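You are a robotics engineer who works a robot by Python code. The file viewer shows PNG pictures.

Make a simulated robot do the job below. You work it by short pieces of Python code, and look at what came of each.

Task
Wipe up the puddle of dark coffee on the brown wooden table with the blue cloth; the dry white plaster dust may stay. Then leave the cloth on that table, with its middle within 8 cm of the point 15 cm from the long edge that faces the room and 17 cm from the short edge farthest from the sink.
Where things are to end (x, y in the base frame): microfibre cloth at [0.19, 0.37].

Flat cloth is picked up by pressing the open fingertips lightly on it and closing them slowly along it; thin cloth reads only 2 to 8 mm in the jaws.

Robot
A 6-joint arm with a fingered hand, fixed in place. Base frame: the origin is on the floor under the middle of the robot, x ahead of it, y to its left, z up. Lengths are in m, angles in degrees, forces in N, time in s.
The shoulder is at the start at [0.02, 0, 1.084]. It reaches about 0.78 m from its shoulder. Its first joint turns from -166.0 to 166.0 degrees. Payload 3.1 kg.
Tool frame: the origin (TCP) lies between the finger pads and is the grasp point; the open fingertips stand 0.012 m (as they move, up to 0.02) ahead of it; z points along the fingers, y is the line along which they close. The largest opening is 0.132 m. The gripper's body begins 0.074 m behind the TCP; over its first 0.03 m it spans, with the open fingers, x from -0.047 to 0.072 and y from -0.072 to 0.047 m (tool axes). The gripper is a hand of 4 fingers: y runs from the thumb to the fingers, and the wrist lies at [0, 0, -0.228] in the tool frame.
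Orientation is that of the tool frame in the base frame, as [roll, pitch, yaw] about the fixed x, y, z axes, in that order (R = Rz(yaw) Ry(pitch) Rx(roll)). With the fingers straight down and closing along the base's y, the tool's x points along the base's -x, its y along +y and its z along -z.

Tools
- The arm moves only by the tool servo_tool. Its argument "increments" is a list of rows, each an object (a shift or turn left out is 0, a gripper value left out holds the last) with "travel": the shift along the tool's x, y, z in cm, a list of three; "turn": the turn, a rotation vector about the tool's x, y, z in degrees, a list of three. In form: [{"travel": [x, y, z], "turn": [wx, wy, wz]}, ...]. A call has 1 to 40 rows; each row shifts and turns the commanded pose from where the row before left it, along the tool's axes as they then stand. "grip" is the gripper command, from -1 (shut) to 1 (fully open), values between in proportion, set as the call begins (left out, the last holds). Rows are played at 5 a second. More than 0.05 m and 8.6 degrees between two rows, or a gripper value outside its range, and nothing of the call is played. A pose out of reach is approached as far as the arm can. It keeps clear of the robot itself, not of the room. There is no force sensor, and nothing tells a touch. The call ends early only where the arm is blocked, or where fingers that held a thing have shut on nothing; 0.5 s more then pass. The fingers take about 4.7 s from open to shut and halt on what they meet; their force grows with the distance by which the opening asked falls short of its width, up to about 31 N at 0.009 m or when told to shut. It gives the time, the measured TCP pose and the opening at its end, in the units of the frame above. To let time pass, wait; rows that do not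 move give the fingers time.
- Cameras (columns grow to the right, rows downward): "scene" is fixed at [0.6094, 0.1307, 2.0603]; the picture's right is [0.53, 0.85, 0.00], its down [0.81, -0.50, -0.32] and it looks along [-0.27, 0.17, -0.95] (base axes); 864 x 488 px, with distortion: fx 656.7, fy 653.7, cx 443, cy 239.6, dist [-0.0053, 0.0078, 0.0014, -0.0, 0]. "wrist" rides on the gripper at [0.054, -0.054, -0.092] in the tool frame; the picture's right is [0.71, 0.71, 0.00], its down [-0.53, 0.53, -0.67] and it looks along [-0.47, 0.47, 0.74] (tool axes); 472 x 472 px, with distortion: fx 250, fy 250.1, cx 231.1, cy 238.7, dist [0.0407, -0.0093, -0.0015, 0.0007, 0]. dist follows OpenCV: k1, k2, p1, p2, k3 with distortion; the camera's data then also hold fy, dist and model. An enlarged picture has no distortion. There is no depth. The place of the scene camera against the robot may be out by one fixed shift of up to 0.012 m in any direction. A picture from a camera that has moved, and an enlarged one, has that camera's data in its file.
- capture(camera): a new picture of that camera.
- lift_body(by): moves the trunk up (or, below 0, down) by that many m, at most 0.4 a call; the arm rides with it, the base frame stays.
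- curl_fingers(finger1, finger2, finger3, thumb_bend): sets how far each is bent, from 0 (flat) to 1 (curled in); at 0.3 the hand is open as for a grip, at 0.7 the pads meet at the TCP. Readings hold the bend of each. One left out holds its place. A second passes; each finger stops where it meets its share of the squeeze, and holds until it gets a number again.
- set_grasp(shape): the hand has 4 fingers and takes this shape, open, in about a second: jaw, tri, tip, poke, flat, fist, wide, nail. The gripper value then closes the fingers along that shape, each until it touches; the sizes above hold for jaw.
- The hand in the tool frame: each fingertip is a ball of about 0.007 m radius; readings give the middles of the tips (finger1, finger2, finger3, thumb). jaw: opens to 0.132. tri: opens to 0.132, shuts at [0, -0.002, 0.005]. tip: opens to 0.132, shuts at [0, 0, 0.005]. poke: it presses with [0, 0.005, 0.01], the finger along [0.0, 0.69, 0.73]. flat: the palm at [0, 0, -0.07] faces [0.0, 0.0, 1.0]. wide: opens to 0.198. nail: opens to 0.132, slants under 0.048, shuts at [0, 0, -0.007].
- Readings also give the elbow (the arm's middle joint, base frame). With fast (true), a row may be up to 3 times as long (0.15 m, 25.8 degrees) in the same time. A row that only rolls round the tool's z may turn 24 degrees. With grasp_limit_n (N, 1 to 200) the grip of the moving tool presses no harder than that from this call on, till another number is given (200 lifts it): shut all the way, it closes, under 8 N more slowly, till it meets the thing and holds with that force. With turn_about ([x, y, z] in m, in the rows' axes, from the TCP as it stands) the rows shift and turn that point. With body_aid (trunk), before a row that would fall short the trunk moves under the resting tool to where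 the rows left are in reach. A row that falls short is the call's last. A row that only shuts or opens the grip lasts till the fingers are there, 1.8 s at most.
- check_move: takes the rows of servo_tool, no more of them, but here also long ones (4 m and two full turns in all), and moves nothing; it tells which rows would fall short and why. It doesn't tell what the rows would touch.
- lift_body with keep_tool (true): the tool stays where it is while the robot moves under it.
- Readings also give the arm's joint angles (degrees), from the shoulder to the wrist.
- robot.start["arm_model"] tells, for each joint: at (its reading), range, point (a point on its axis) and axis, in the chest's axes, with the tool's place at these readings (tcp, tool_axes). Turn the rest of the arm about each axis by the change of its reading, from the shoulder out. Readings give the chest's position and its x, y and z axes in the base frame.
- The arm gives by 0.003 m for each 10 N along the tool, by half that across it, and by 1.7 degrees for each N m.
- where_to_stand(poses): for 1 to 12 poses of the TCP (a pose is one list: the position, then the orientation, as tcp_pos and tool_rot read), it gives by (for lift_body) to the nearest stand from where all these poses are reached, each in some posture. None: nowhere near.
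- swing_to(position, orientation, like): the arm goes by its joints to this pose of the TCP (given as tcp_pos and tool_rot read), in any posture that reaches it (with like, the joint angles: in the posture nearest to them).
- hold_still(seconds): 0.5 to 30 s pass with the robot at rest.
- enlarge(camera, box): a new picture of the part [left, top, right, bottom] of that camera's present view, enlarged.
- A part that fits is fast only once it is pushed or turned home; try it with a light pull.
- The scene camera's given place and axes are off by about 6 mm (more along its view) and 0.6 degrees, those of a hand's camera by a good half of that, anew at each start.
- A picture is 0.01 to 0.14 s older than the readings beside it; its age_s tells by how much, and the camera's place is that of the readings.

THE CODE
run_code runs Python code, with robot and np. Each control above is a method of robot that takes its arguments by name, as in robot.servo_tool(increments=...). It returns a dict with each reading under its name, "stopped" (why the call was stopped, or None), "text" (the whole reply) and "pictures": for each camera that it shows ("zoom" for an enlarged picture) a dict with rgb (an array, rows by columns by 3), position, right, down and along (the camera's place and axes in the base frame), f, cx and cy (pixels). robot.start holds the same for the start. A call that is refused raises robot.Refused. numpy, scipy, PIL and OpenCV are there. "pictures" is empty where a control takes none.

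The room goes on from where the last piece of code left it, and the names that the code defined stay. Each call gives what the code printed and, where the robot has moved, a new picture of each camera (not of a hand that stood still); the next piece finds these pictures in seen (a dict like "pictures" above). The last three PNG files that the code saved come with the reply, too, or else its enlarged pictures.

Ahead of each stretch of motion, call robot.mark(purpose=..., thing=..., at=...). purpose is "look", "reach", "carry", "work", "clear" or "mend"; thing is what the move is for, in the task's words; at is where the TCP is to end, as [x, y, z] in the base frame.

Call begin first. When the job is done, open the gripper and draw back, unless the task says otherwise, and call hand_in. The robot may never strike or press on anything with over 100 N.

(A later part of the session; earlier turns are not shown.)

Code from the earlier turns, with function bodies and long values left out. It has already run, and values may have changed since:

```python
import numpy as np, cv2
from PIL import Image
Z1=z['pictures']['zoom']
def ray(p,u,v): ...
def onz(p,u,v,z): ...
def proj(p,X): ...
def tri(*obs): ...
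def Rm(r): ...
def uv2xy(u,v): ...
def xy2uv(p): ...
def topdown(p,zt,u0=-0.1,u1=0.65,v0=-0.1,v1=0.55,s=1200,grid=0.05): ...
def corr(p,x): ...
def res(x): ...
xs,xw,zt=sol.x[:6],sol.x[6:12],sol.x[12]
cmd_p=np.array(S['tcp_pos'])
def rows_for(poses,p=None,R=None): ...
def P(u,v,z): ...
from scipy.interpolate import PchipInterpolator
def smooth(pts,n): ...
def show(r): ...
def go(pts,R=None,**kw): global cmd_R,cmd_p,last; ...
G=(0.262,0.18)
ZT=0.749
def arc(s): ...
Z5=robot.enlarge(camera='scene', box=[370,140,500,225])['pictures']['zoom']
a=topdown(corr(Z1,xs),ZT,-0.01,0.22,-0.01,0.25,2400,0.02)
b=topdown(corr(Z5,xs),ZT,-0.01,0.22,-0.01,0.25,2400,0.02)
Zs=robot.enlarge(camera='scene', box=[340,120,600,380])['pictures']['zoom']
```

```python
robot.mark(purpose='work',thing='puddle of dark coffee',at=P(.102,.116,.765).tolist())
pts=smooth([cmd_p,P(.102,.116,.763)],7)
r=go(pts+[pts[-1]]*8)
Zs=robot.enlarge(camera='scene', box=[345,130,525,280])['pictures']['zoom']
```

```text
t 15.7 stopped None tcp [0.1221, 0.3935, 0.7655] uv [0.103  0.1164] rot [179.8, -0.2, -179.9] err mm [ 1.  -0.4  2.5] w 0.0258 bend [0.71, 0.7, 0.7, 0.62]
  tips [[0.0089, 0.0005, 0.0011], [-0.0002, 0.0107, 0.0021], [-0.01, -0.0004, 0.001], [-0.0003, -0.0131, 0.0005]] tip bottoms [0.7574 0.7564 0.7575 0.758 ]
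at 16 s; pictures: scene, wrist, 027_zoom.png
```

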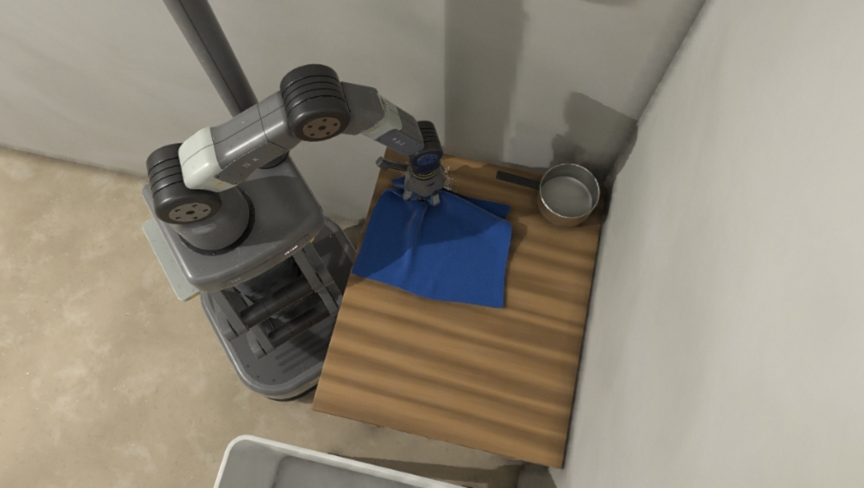

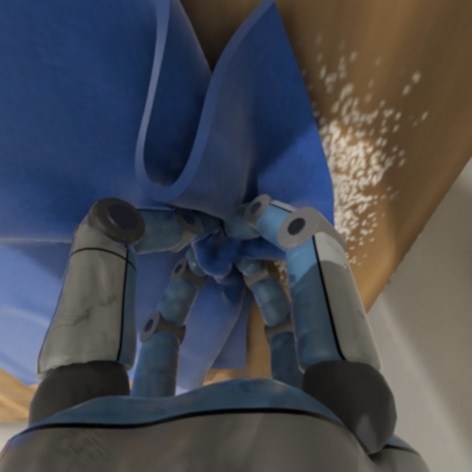

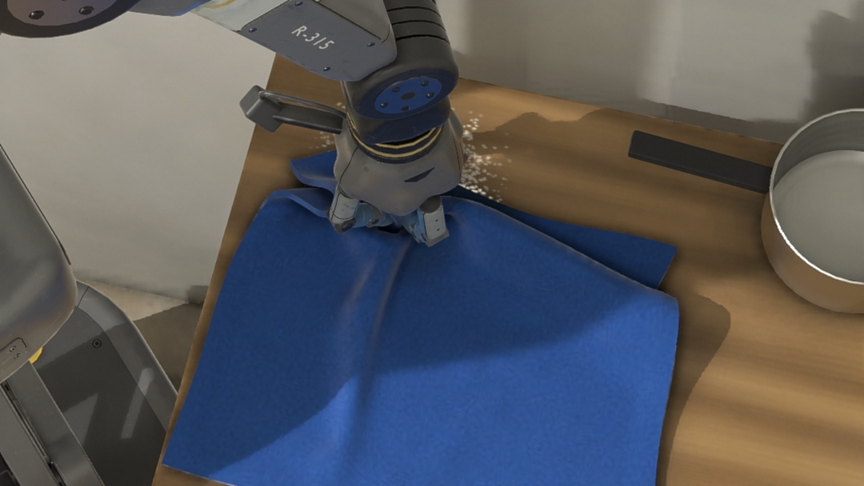

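```python
def resample(pts,step):
    pts=np.array(pts); d=np.r_[0,np.cumsum(np.linalg.norm(np.diff(pts,axis=0),axis=1))]
    f=PchipInterpolator(d,pts,axis=0); n=int(np.ceil(d[-1]/step))
    return list(f(np.arange(1,n+1)/n*d[-1]))
zw=.7635
wp=[(.090,.150),(.078,.160),(.072,.140),(.076,.085),(.086,.070),(.096,.085),(.096,.155),(.106,.168),(.116,.155),(.116,.085),(.126,.072),(.136,.085),(.136,.140),(.150,.150),(.195,.130)]
pts=resample([cmd_p]+[P(u,v,zw) for u,v in wp],0.0105); print(len(pts))
robot.mark(purpose='work',thing='puddle of dark coffee',at=pts[-1].tolist())
k=int(np.argmin([np.linalg.norm(xy2uv(p)-[.106,.168]) for p in pts]))+1
r=go(pts[:k])
Wa=robot.capture(camera='wrist')['pictures']['wrist']; Image.fromarray(Wa['rgb']).save('wa.png')
if not r['stopped'] and r['gripper_width']>0.012:
    r=go(pts[k:])
Zs=robot.enlarge(camera='scene', box=[345,130,525,330])['pictures']['zoom']; Image.fromarray(Zs['rgb']).save('zs.png')
Wb=robot.enlarge(camera='wrist', box=[212,0,472,300])['pictures']['zoom']; Image.fromarray(Wb['rgb']).save('wb.png')
```

```text
47
t 21.0 stopped None tcp [0.1625, 0.4281, 0.765] uv [0.1071 0.1694] rot [179.8, -0.3, -180.0] err mm [1.8 0.3 1.5] w 0.0259 bend [0.71, 0.7, 0.7, 0.62]
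  tips [[0.0089, 0.0005, 0.0011], [-0.0002, 0.0107, 0.0021], [-0.0103, 0.0001, 0.002], [-0.0003, -0.0131, 0.0005]] tip bottoms [0.7569 0.7559 0.7559 0.7575]
t 26.0 stopped None tcp [0.1981, 0.3396, 0.7644] uv [0.1948 0.132 ] rot [179.4, 0.0, 180.0] err mm [1.3 1.6 0.9] w 0.0259 bend [0.71, 0.7, 0.7, 0.62]
  tips [[0.0089, 0.0005, 0.0011], [-0.0002, 0.0107, 0.0021], [-0.0103, 0.0001, 0.002], [-0.0003, -0.0131, 0.0005]] tip bottoms [0.7563 0.7554 0.7554 0.7568]
at 26 s; pictures: scene, wrist, wa.png, zs.png, wb.png
```

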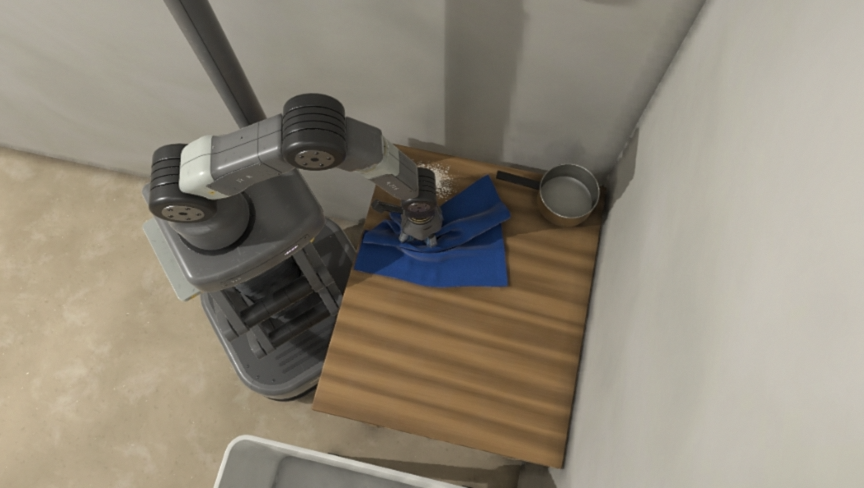

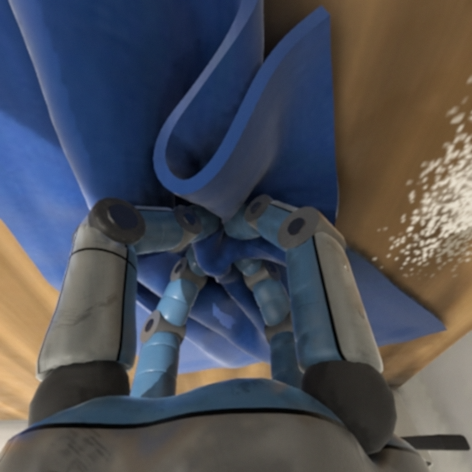

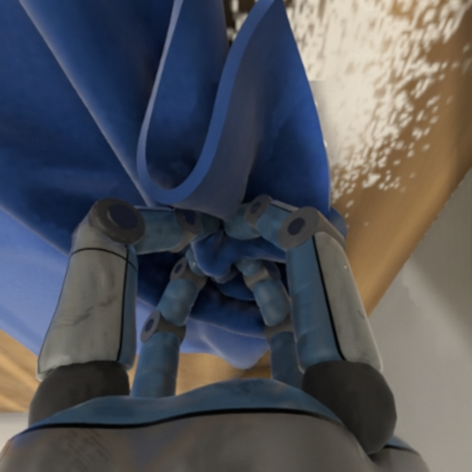

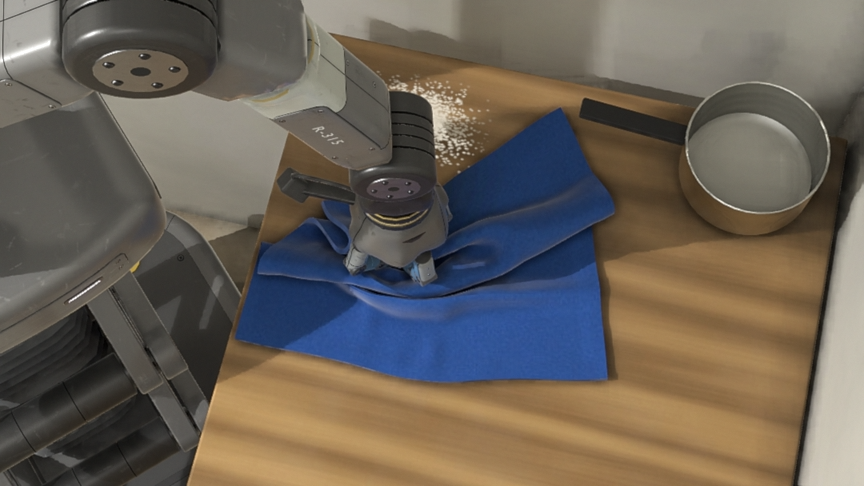

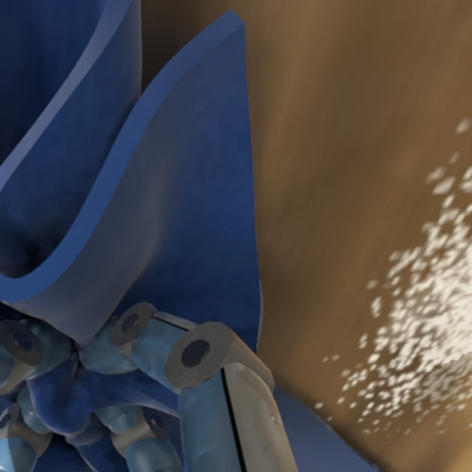

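```python
Wc=robot.capture(camera='wrist')['pictures']['wrist']
Z6=robot.enlarge(camera='scene', box=[370,140,515,222])['pictures']['zoom']
args=(ZT,-0.01,0.24,-0.01,0.25,2200,0.02)
a=topdown(corr(Z1,xs),*args); b=topdown(corr(Wc,xw),*args); c=topdown(corr(Zs,xs),*args); d=topdown(corr(Wa,xw),*args)
Image.fromarray(np.vstack([np.hstack([a,b]),np.hstack([c,d])])).save('cmp.png')
Image.fromarray(topdown(corr(Zs,xs),ZT+.005)).save('top.png')
Wd=robot.enlarge(camera='wrist', box=[322,130,472,290])['pictures']['zoom']
We=robot.enlarge(camera='wrist', box=[322,0,472,150])['pictures']['zoom']
Image.fromarray(np.hstack([We['rgb'],Wd['rgb']])).save('wd.png')
```

```text
at 26 s; pictures: cmp.png, top.png, wd.png
```

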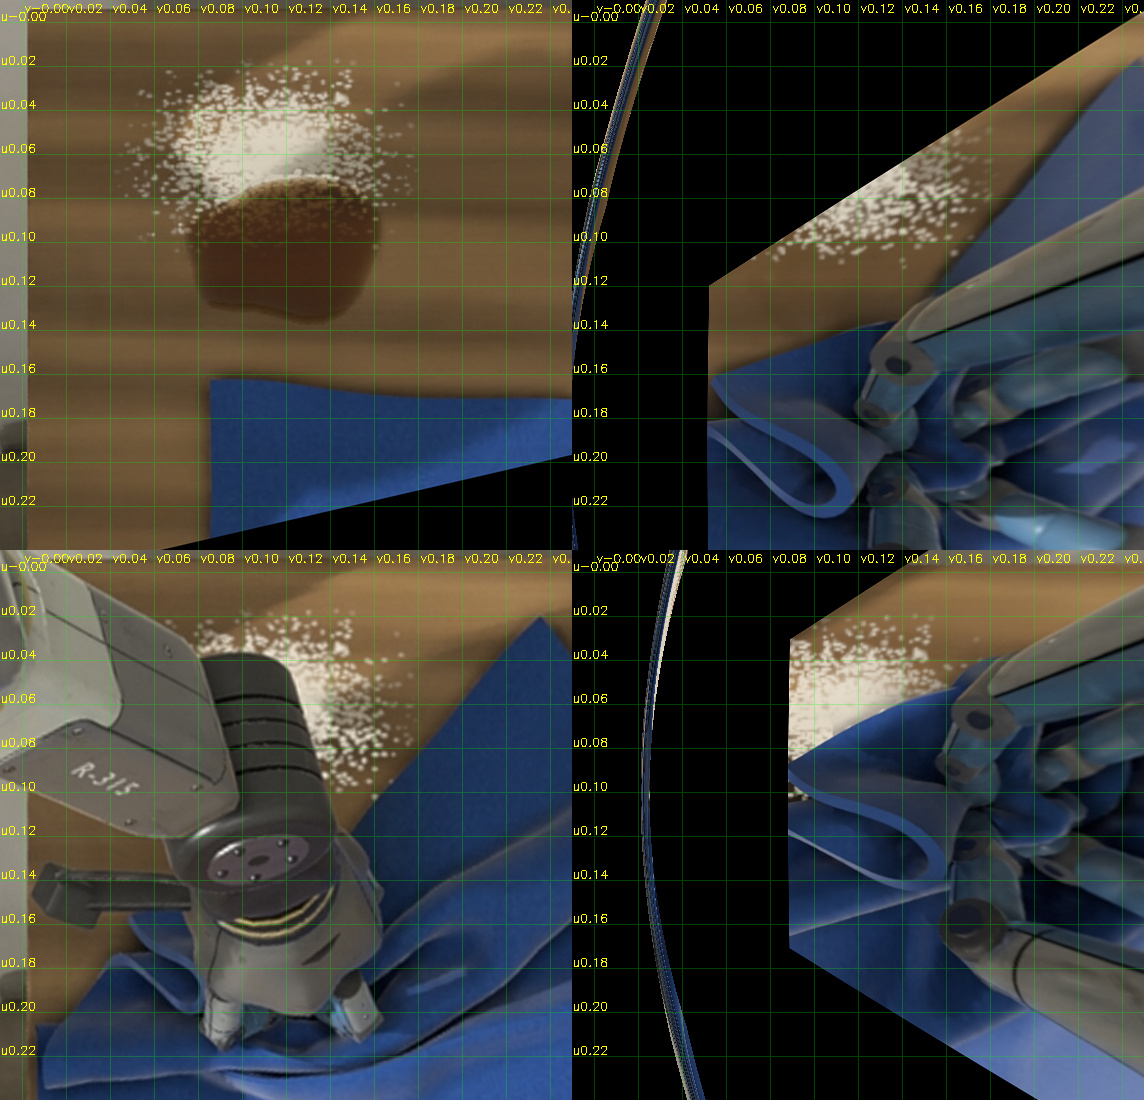

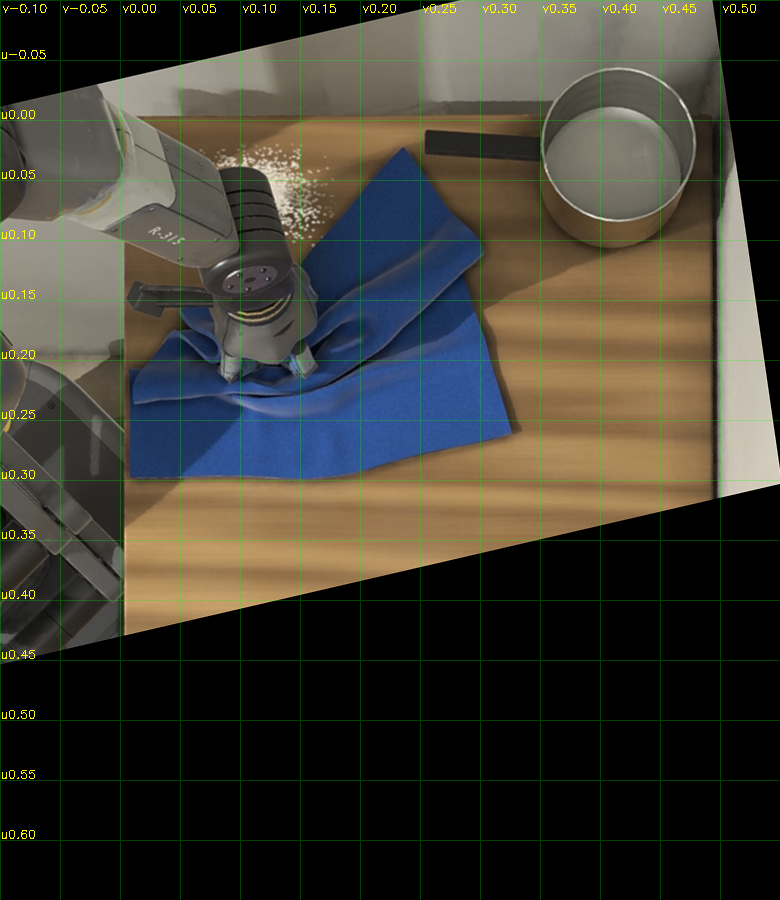

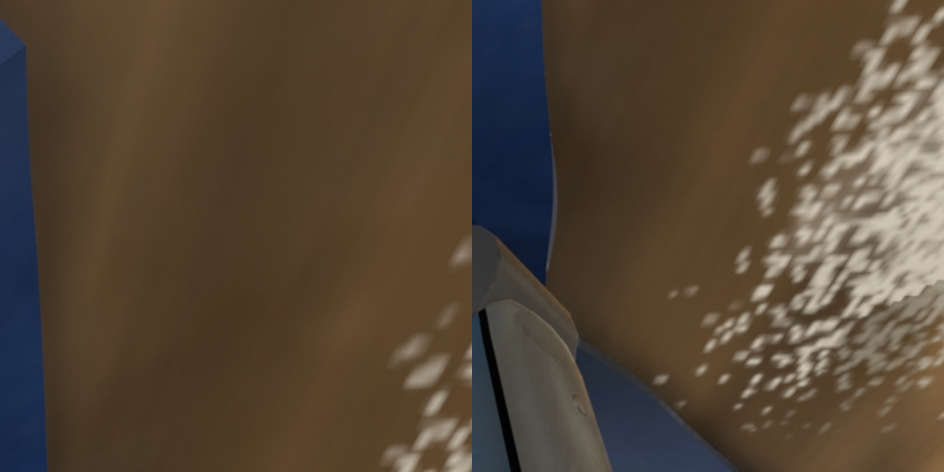

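```python
robot.mark(purpose='look',thing='puddle of dark coffee',at=P(.335,.15,.84).tolist())
r=go(smooth([cmd_p,P(.225,.135,.812),P(.335,.15,.84)],10))
Zs=robot.enlarge(camera='scene', box=[345,130,565,370])['pictures']['zoom']; Image.fromarray(Zs['rgb']).save('zs.png')
Z7=robot.enlarge(camera='scene', box=[370,130,490,250])['pictures']['zoom']; Image.fromarray(Z7['rgb']).save('z7.png')
Wc=robot.capture(camera='wrist')['pictures']['wrist']
args=(ZT,-0.01,0.28,-0.01,0.27,1600,0.02)
Image.fromarray(np.hstack([topdown(corr(Z1,xs),*args),topdown(corr(Z7,xs),*args),topdown(corr(Wc,xw),*args)])).save('cmp.png')
```

```text
t 28.4 stopped None tcp [0.3114, 0.2525, 0.8393] uv [0.3365 0.1505] rot [179.9, 0.2, -179.8] err mm [ 1.5 -0.7 -0.7] w 0.0258 bend [0.71, 0.7, 0.7, 0.62]
  tips [[0.0097, -0.0006, 0.0018], [-0.0002, 0.0107, 0.0021], [-0.0103, 0.0001, 0.002], [-0.0003, -0.0131, 0.0005]] tip bottoms [0.8305 0.8302 0.8303 0.8318]
at 29 s; pictures: scene, wrist, zs.png, z7.png, cmp.png
```

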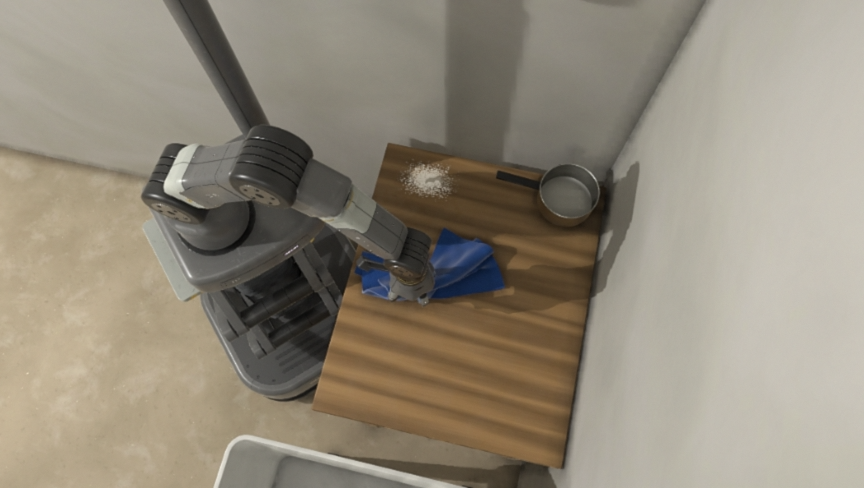

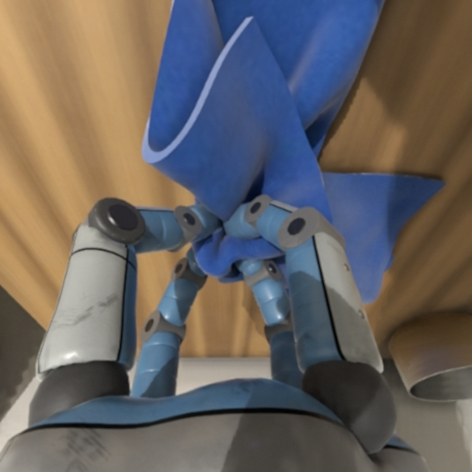

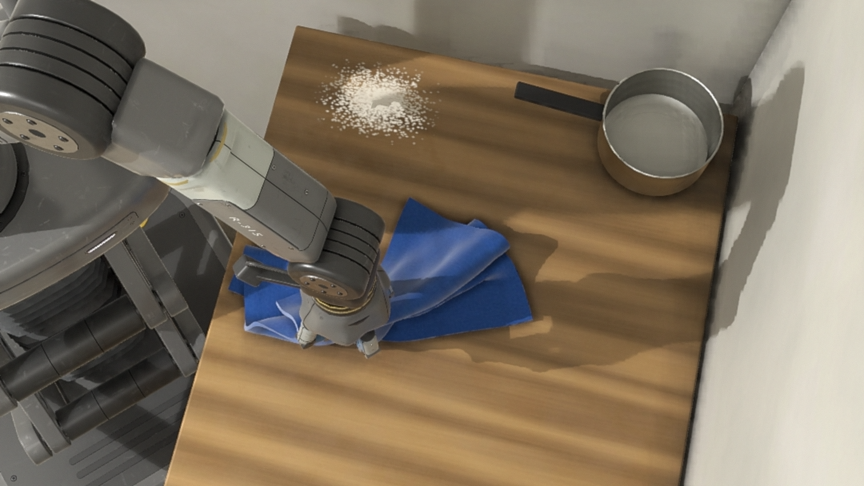

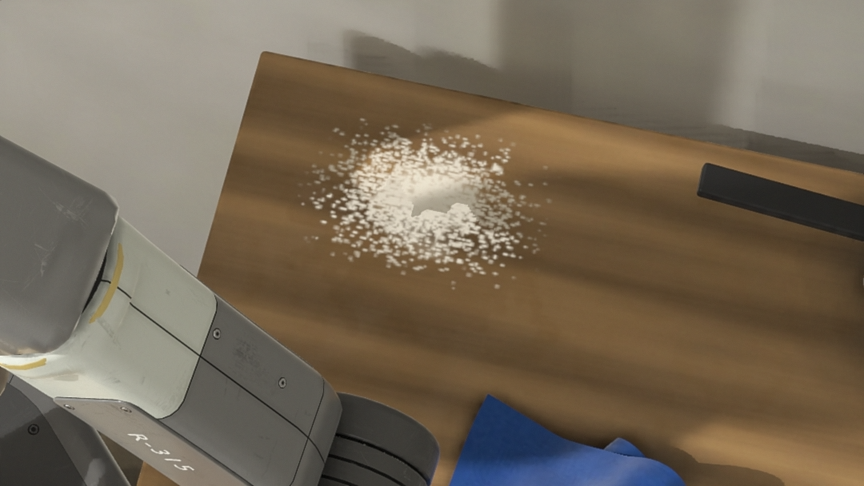

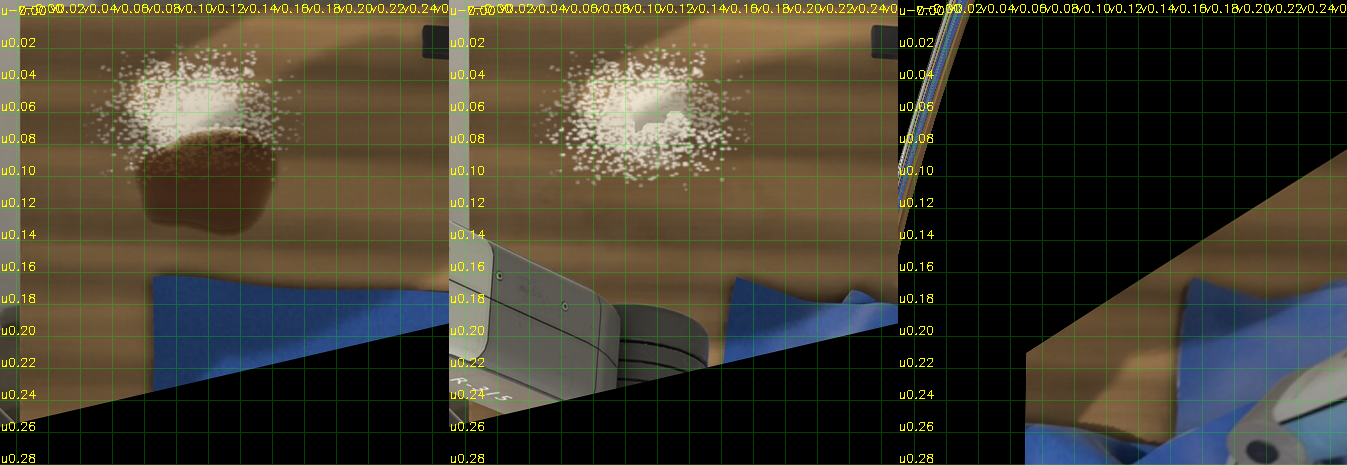

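```python
def avg(cam,box,n=6):
    ps=[robot.enlarge(camera=cam, box=box)['pictures']['zoom'] for _ in range(n)]
    q=dict(ps[0]); q['rgb']=np.mean([p['rgb'].astype(np.float32) for p in ps],0); return q
A7=avg('scene',[370,130,490,250])
def ratio(A):
    a=cv2.GaussianBlur(A['rgb'],(0,0),2); b=cv2.GaussianBlur(Z1['rgb'].astype(np.float32),(0,0),2)
    q=a/b; q/=np.median(q[250:380,650:820].reshape(-1,3),0); return q
q=ratio(A7)
Image.fromarray(np.clip(128+(q-1)*900,0,255).astype(np.uint8)).save('ratio.png')
Image.fromarray(np.clip((A7['rgb']-[60,40,15])*3.2,0,255).astype(np.uint8)).save('hc.png')
for n,(x,y) in dict(a=(285,265),b=(535,300),c=(330,300),d=(480,345),e=(600,300)).items(): print(n,q[y-4:y+5,x-4:x+5].mean((0,1)), xy2uv(onz(corr(Z7,xs),x,y,ZT)))
```

```text
a [1.0178 1.0094 0.9982] [0.1157 0.047 ]
b [0.9767 0.9642 0.935 ] [0.1052 0.1821]
c [0.9942 0.9911 0.9777] [0.1299 0.0754]
d [0.9896 0.9861 0.9977] [0.1369 0.1593]
e [1.0052 1.0031 0.9918] [0.0974 0.2159]
at 29 s; pictures: ratio.png, hc.png
```

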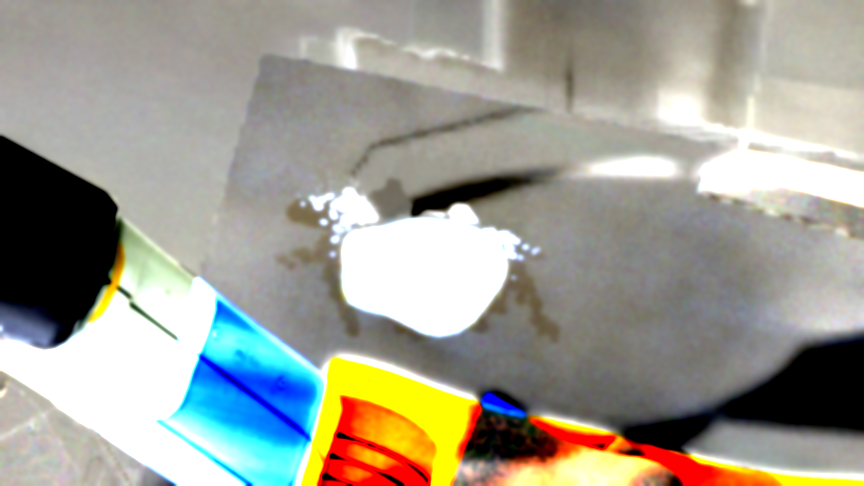

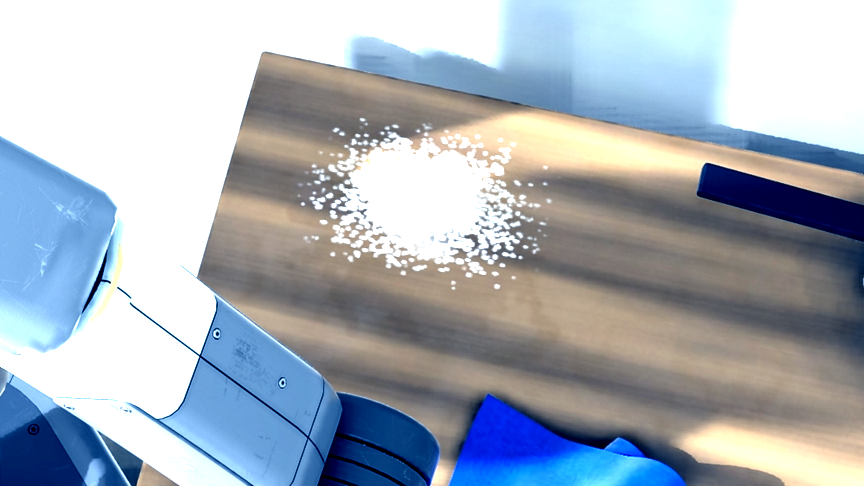

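```python
def filmmap(A):
    q=ratio(A); chroma=q[...,2]/q[...,0]
    g=dict(corr(A,xs)); g['rgb']=np.clip(128+(q-1)*900,0,255).astype(np.uint8)
    h=dict(g); h['rgb']=np.repeat(np.clip(160+(chroma-1)*3000,0,255).astype(np.uint8)[...,None],3,2)
    args=(ZT,-0.01,0.2,-0.01,0.25,2400,0.02)
    return np.hstack([topdown(g,*args),topdown(h,*args)])
Image.fromarray(filmmap(A7)).save('film.png')
t=topdown(corr(A7,xs),ZT,0.0,0.17,0.0,0.25,3200,0); t=cv2.GaussianBlur(t,(0,0),2)
ref=np.median(t,axis=1,keepdims=True)
Image.fromarray(np.clip(128+(t/ref-1)*900,0,255).astype(np.uint8)).save('film2.png')
```

```text
at 29 s; pictures: film.png, film2.png
```

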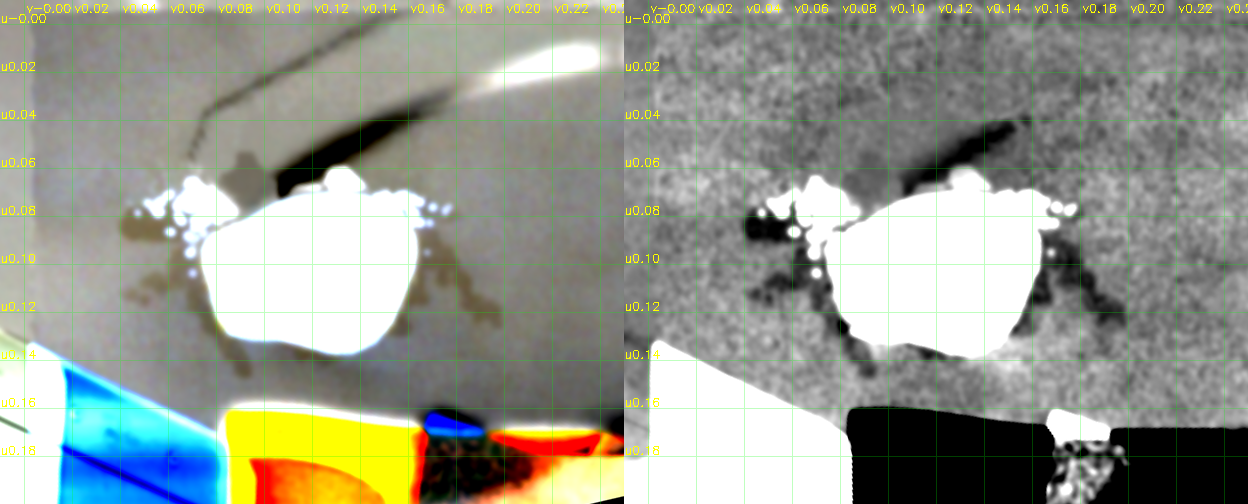

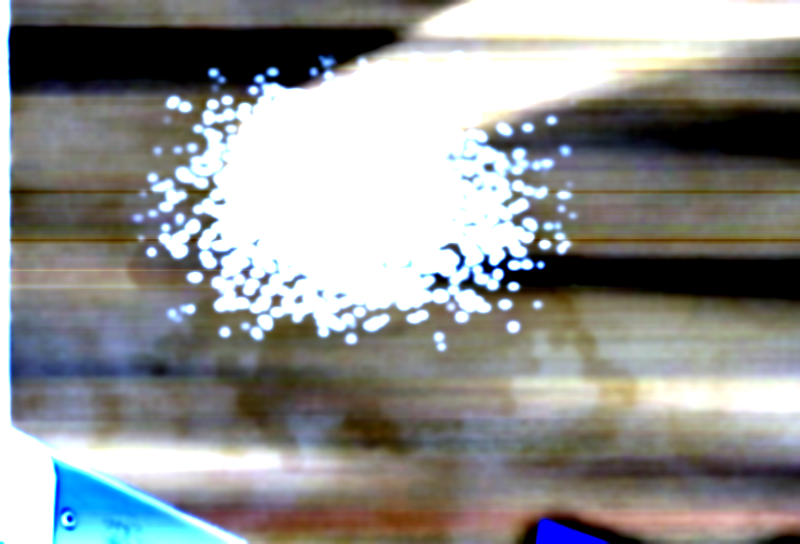

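```python
a=robot.enlarge(camera='wrist', box=[130,100,350,320])['pictures']['zoom']; Image.fromarray(a['rgb']).resize((944,944),Image.BICUBIC).save('pad.png')
b=robot.enlarge(camera='scene', box=[350,225,510,315])['pictures']['zoom']; Image.fromarray(b['rgb']).save('pad2.png')
```

```text
at 29 s; pictures: pad.png, pad2.png
```

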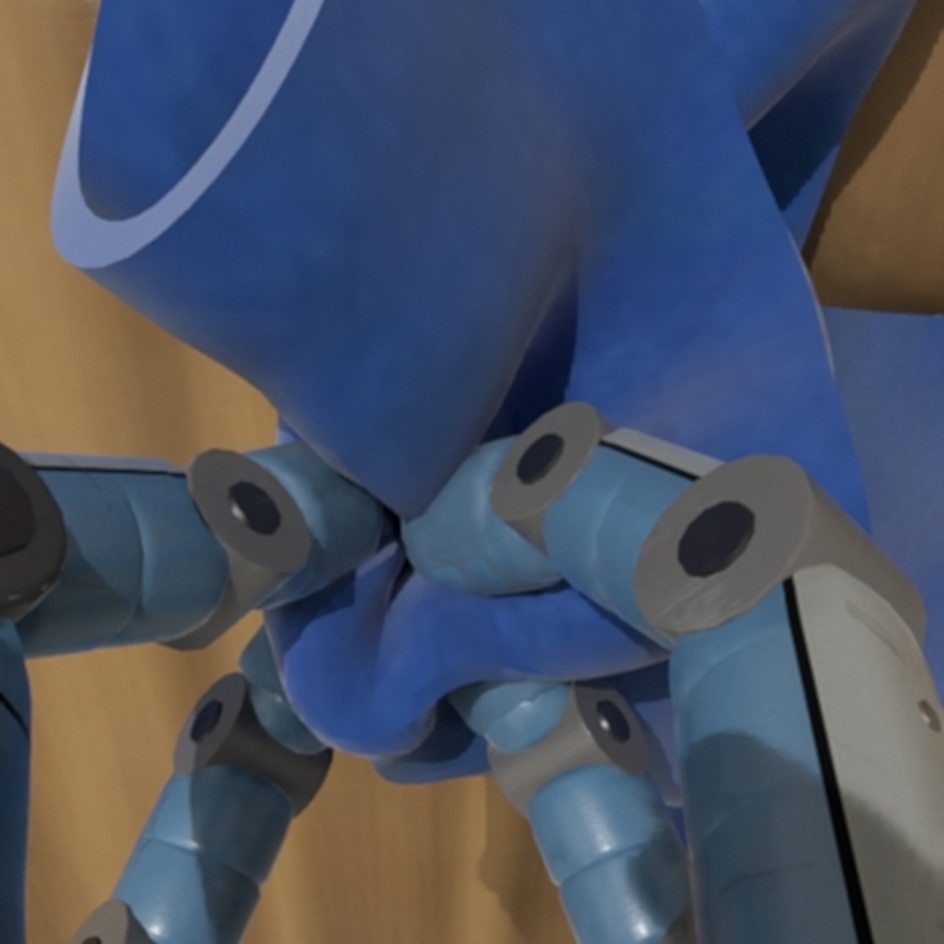

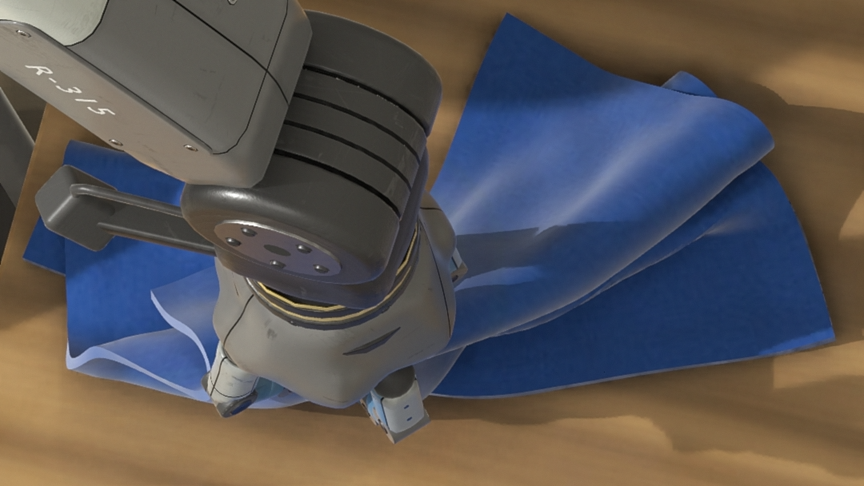

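```python
zw=.762
robot.mark(purpose='carry',thing='blue cloth',at=P(.068,.16,.765).tolist())
r=go(smooth([cmd_p,P(.19,.157,.825),P(.09,.162,.795),P(.068,.16,zw)],13))
wp=[(.065,.140),(.066,.070),(.078,.048),(.089,.066),(.089,.165),(.102,.188),(.112,.168),(.112,.070),(.122,.052),(.134,.072),(.134,.165),(.145,.186),(.165,.172),(.195,.130)]
pts=resample([cmd_p]+[P(u,v,zw) for u,v in wp],0.0105); print(len(pts))
if not r['stopped'] and r['gripper_width']>0.012 and r['tcp_pos'][2]-zw<0.007:
    robot.mark(purpose='work',thing='puddle of dark coffee',at=pts[-1].tolist())
    k=int(np.argmin([np.linalg.norm(xy2uv(p)-[.102,.188]) for p in pts]))+1
    r=go(pts[:k])
    if not r['stopped'] and r['gripper_width']>0.012:
        r=go(pts[k:])
Zs=robot.enlarge(camera='scene', box=[345,130,525,330])['pictures']['zoom']; Image.fromarray(Zs['rgb']).save('zs.png')
Wd2=robot.enlarge(camera='wrist', box=[322,130,472,290])['pictures']['zoom']
We2=robot.enlarge(camera='wrist', box=[322,0,472,150])['pictures']['zoom']
im=np.vstack([np.hstack([We['rgb'],Wd['rgb']]),np.hstack([We2['rgb'],Wd2['rgb']])]).astype(float)
Image.fromarray(np.clip((im-[45,32,18])*[3.2,4.2,6],0,255).astype(np.uint8)).save('wd.png')
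```

```text
t 31.6 stopped None tcp [0.1308, 0.4489, 0.7663] uv [0.0699 0.1617] rot [179.9, 0.3, -179.9] err mm [ 2.6 -0.2  4.3] w 0.0259 bend [0.71, 0.7, 0.7, 0.62]
  tips [[0.0091, -0.0005, 0.0011], [-0.0002, 0.0107, 0.0021], [-0.0103, 0.0001, 0.002], [-0.0003, -0.0131, 0.0005]] tip bottoms [0.7582 0.7572 0.7574 0.7588]
59
t 37.0 stopped None tcp [0.1713, 0.4453, 0.7667] uv [0.1011 0.1878] rot [179.9, 0.1, 180.0] err mm [-0.8  0.5  4.7] w 0.0258 bend [0.71, 0.7, 0.7, 0.62]
  tips [[0.0087, -0.0001, 0.0016], [-0.0001, 0.0109, 0.0028], [-0.0103, 0.0001, 0.002], [-0.0003, -0.0131, 0.0005]] tip bottoms [0.7581 0.7569 0.7577 0.7592]
t 44.2 stopped None tcp [0.1981, 0.3416, 0.7658] uv [0.1934 0.1334] rot [179.4, 0.3, -179.9] err mm [1.3 3.6 3.8] w 0.0255 bend [0.71, 0.7, 0.7, 0.62]
  tips [[0.0092, -0.0005, 0.0008], [-0.0001, 0.0109, 0.0028], [-0.0103, 0.0001, 0.002], [-0.0003, -0.0131, 0.0005]] tip bottoms [0.7579 0.7561 0.7569 0.7582]
at 44 s; pictures: scene, wrist, zs.png, wd.png
```

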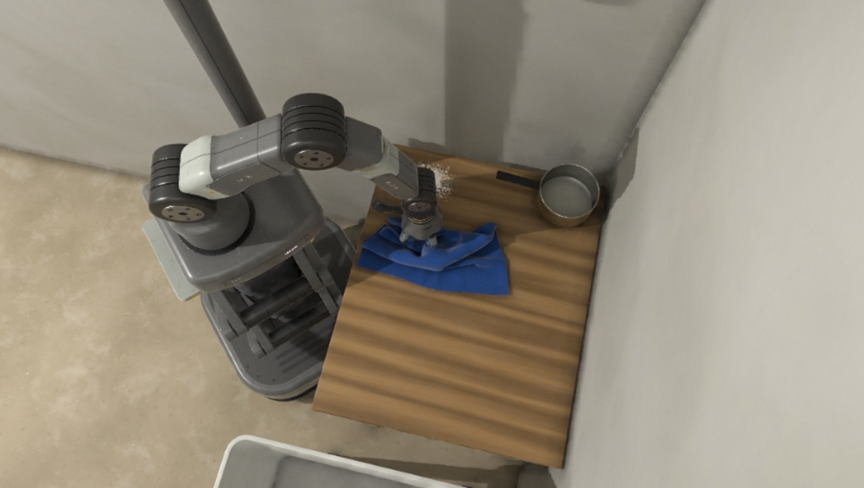

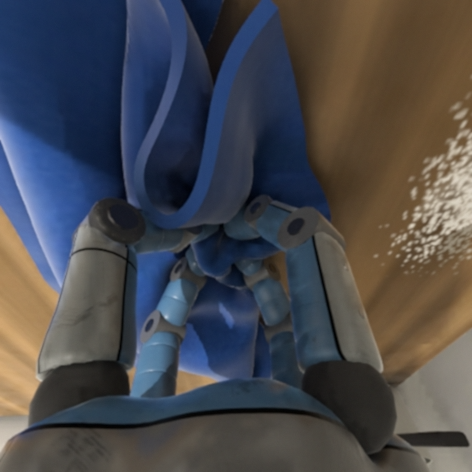

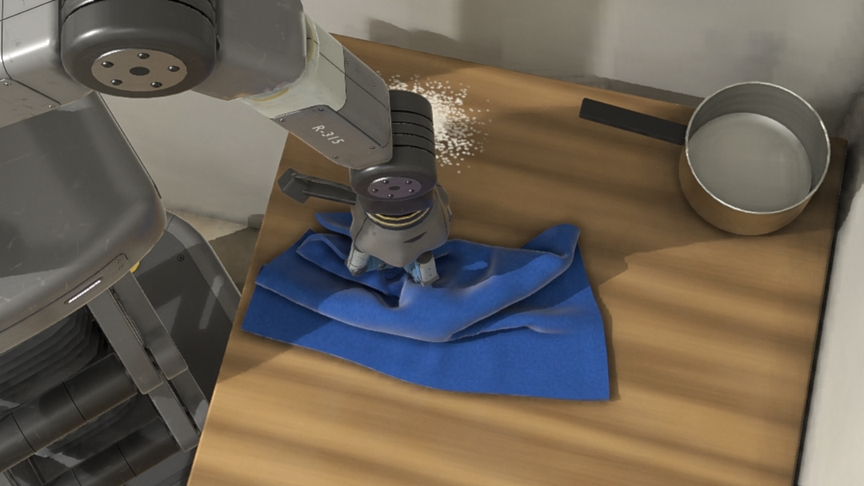

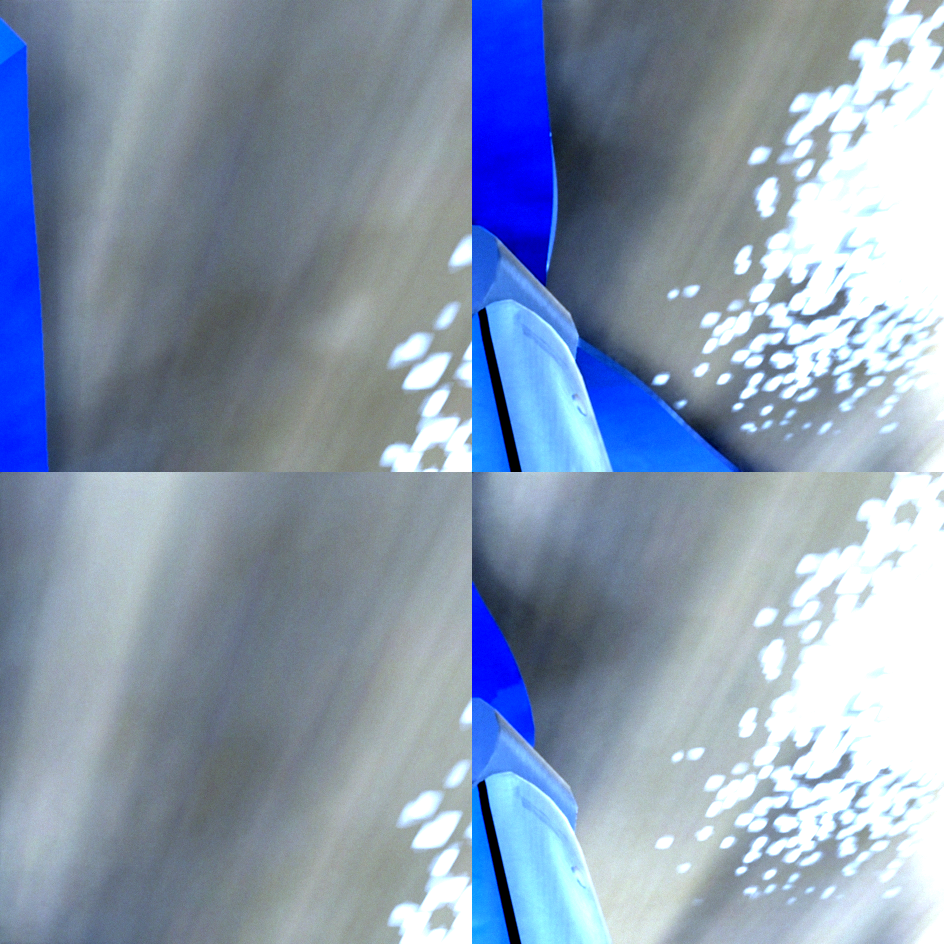

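```python
A8=avg('scene',[370,130,490,250],2)
Image.fromarray(np.vstack([filmmap(A7),filmmap(A8)])).save('film.png')
t=topdown(corr(Zs,xs),ZT+.01); 
tu,tv=xy2uv([0.19,0.37]); cv2.circle(t,(int((tv+.1)*1200),int((tu+.1)*1200)),96,(255,0,0),1); cv2.circle(t,(int((tv+.1)*1200),int((tu+.1)*1200)),3,(255,0,0),-1)
Image.fromarray(t).save('top.png')
def cloth_mid(Z):
    t=topdown(corr(Z,xs),ZT+.01,grid=0).astype(int); m=(t[...,2]>t[...,0]+30)&(t[...,2]>t[...,1]+18)
    ii,jj=np.nonzero(m); u=ii/1200-.1; v=jj/1200-.1
    print('cloth uv',u.mean(),v.mean(),'xy',uv2xy(u.mean(),v.mean()),'dist',np.linalg.norm(uv2xy(u.mean(),v.mean())-[.19,.37]),'u',np.percentile(u,[0.1,99.9]),'v',np.percentile(v,[0.1,99.9]))
cloth_mid(Zs); print(tu,tv)
def chroma(p):
    a=cv2.GaussianBlur(p['rgb'].astype(np.float32),(0,0),3); c=a[...,2]/a[...,0]; c/=np.median(c)
    return np.clip(128+(c-1)*1500,0,255).astype(np.uint8)
Image.fromarray(np.vstack([np.hstack([chroma(We),chroma(Wd)]),np.hstack([chroma(We2),chroma(Wd2)])])).save('wd.png')
```

```text
cloth uv 0.23783061681390058 0.17958095370509009 xy [0.2622 0.3428] dist 0.07710711069072446 u [0.1358 0.3017] v [0.0142 0.3267]
0.16758430714121178 0.1477853172679884
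at 44 s; pictures: film.png, top.png, wd.png
```

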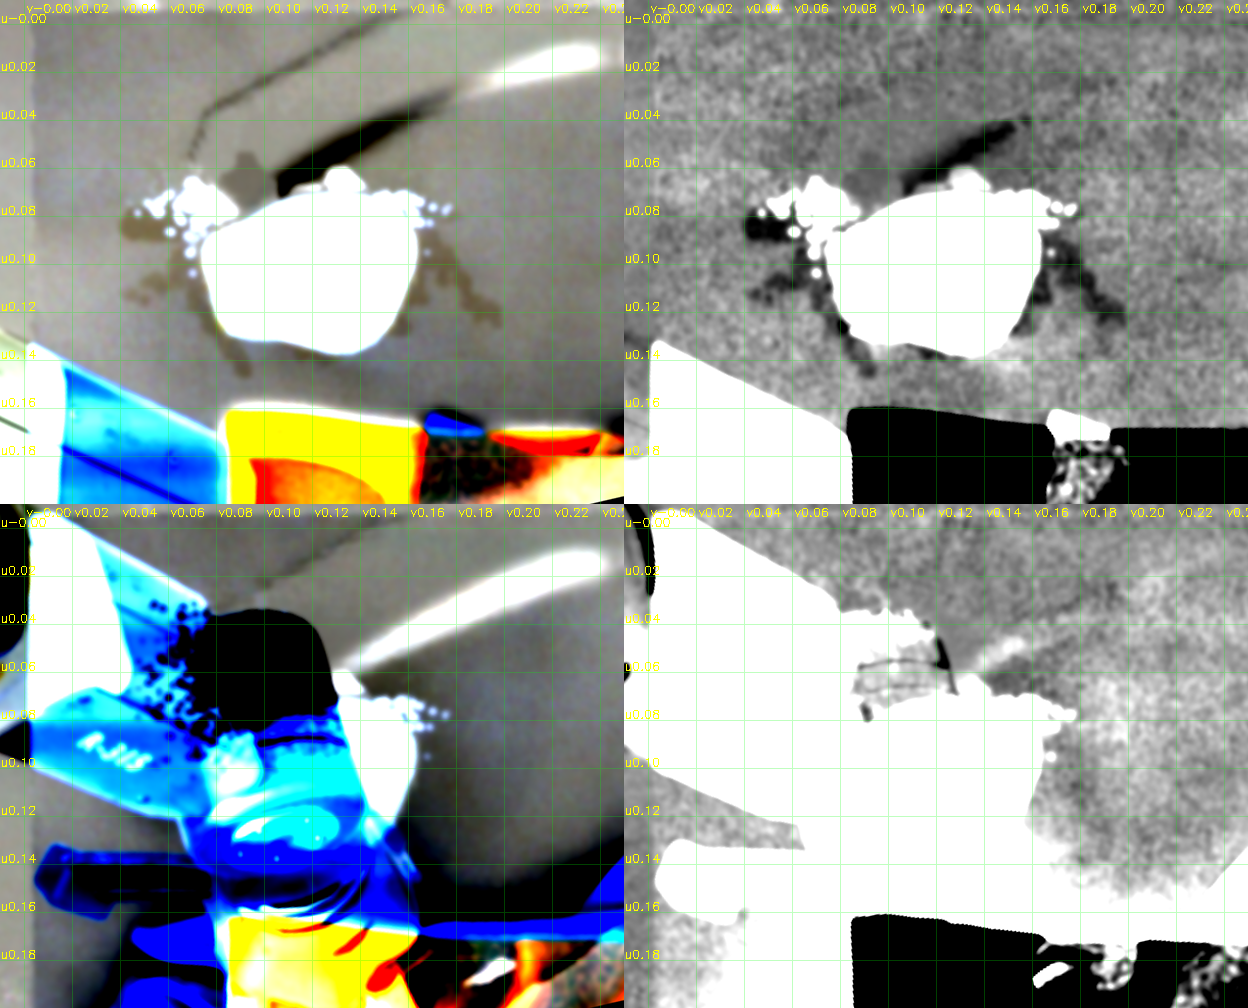

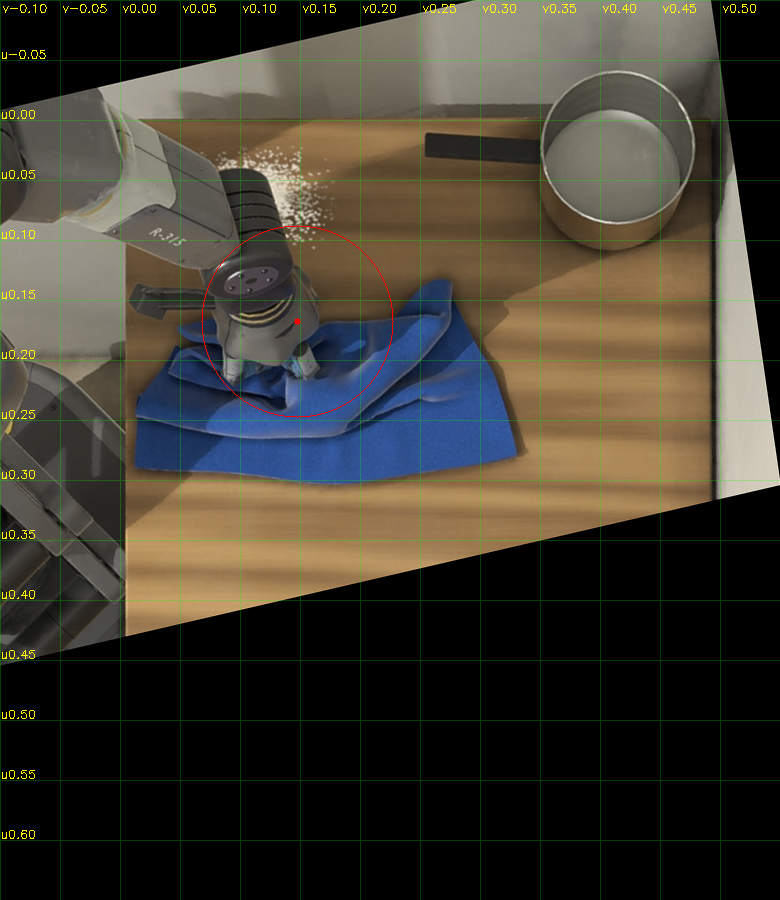

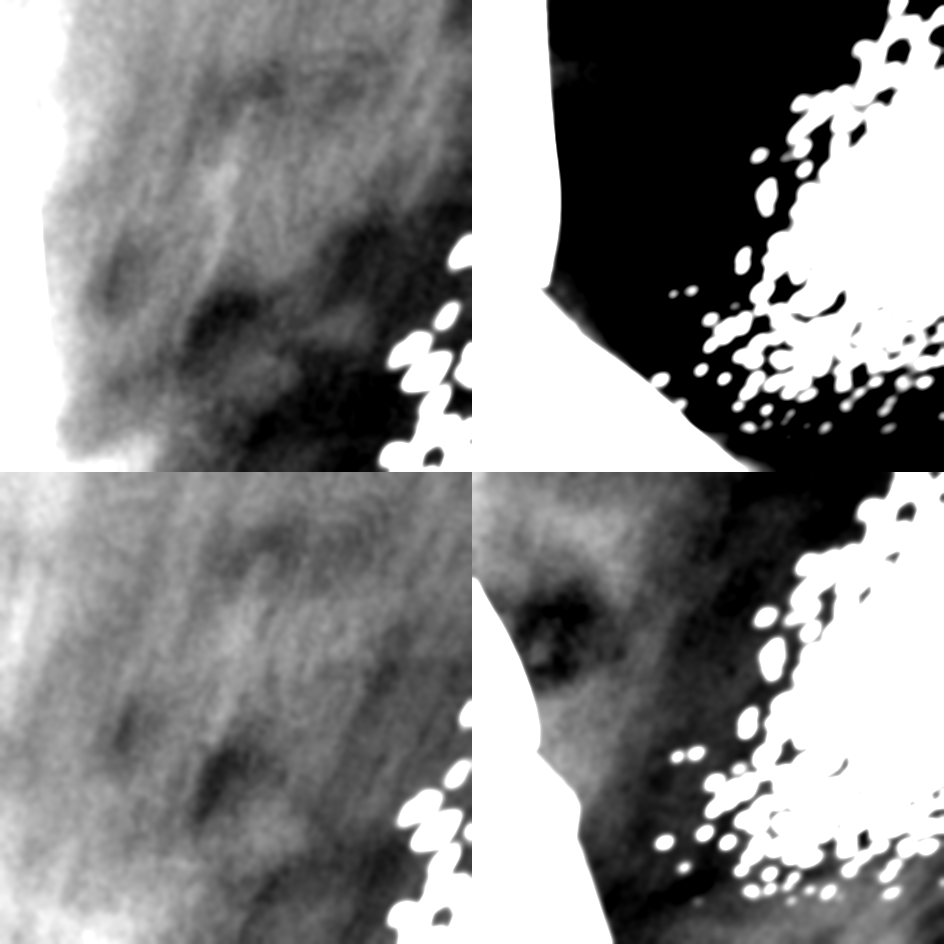

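```python
for p,x,y in [(We2,230,295),(We2,125,255),(We2,265,75),(We2,390,200),(Wd2,90,170),(Wd2,250,110)]:
    print(xy2uv(onz(corr(p,xw),x,y,ZT)))
```

```text
[0.1318 0.0782]
[0.1455 0.0741]
[0.1368 0.0585]
[0.1184 0.0689]
[0.1394 0.117 ]
[0.1181 0.1066]
at 44 s; pictures: none, as the robot has not moved
```

```python
wp=[(.160,.135),(.138,.120),(.136,.075),(.126,.060),(.118,.080),(.122,.135)]
pts=resample([cmd_p]+[P(u,v,zw) for u,v in wp],0.0095)
robot.mark(purpose='work',thing='puddle of dark coffee',at=pts[-1].tolist())
r=go(pts)
Zs=robot.enlarge(camera='scene', box=[345,130,525,330])['pictures']['zoom']; Image.fromarray(Zs['rgb']).save('zs.png')
cloth_mid(Zs)
t=topdown(corr(Zs,xs),ZT+.01); cv2.circle(t,(int((tv+.1)*1200),int((tu+.1)*1200)),96,(255,0,0),1); cv2.circle(t,(int((tv+.1)*1200),int((tu+.1)*1200)),3,(255,0,0),-1)
Image.fromarray(t).save('top.png')
```

```text
t 49.3 stopped None tcp [0.1489, 0.3917, 0.7653] uv [0.1232 0.1341] rot [179.8, 0.2, 180.0] err mm [ 0.2 -1.5  3.3] w 0.0255 bend [0.71, 0.7, 0.7, 0.62]
  tips [[0.0092, -0.0005, 0.0008], [-0.0001, 0.0109, 0.0028], [-0.0103, 0.0001, 0.002], [-0.0003, -0.0131, 0.0005]] tip bottoms [0.7575 0.7555 0.7563 0.7578]
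cloth uv 0.2148795225495734 0.1566701598438228 xy [0.2297 0.3428] dist 0.04812252931965112 u [0.1008 0.3025] v [0.0067 0.3175]
at 49 s; pictures: scene, wrist, zs.png, top.png
```

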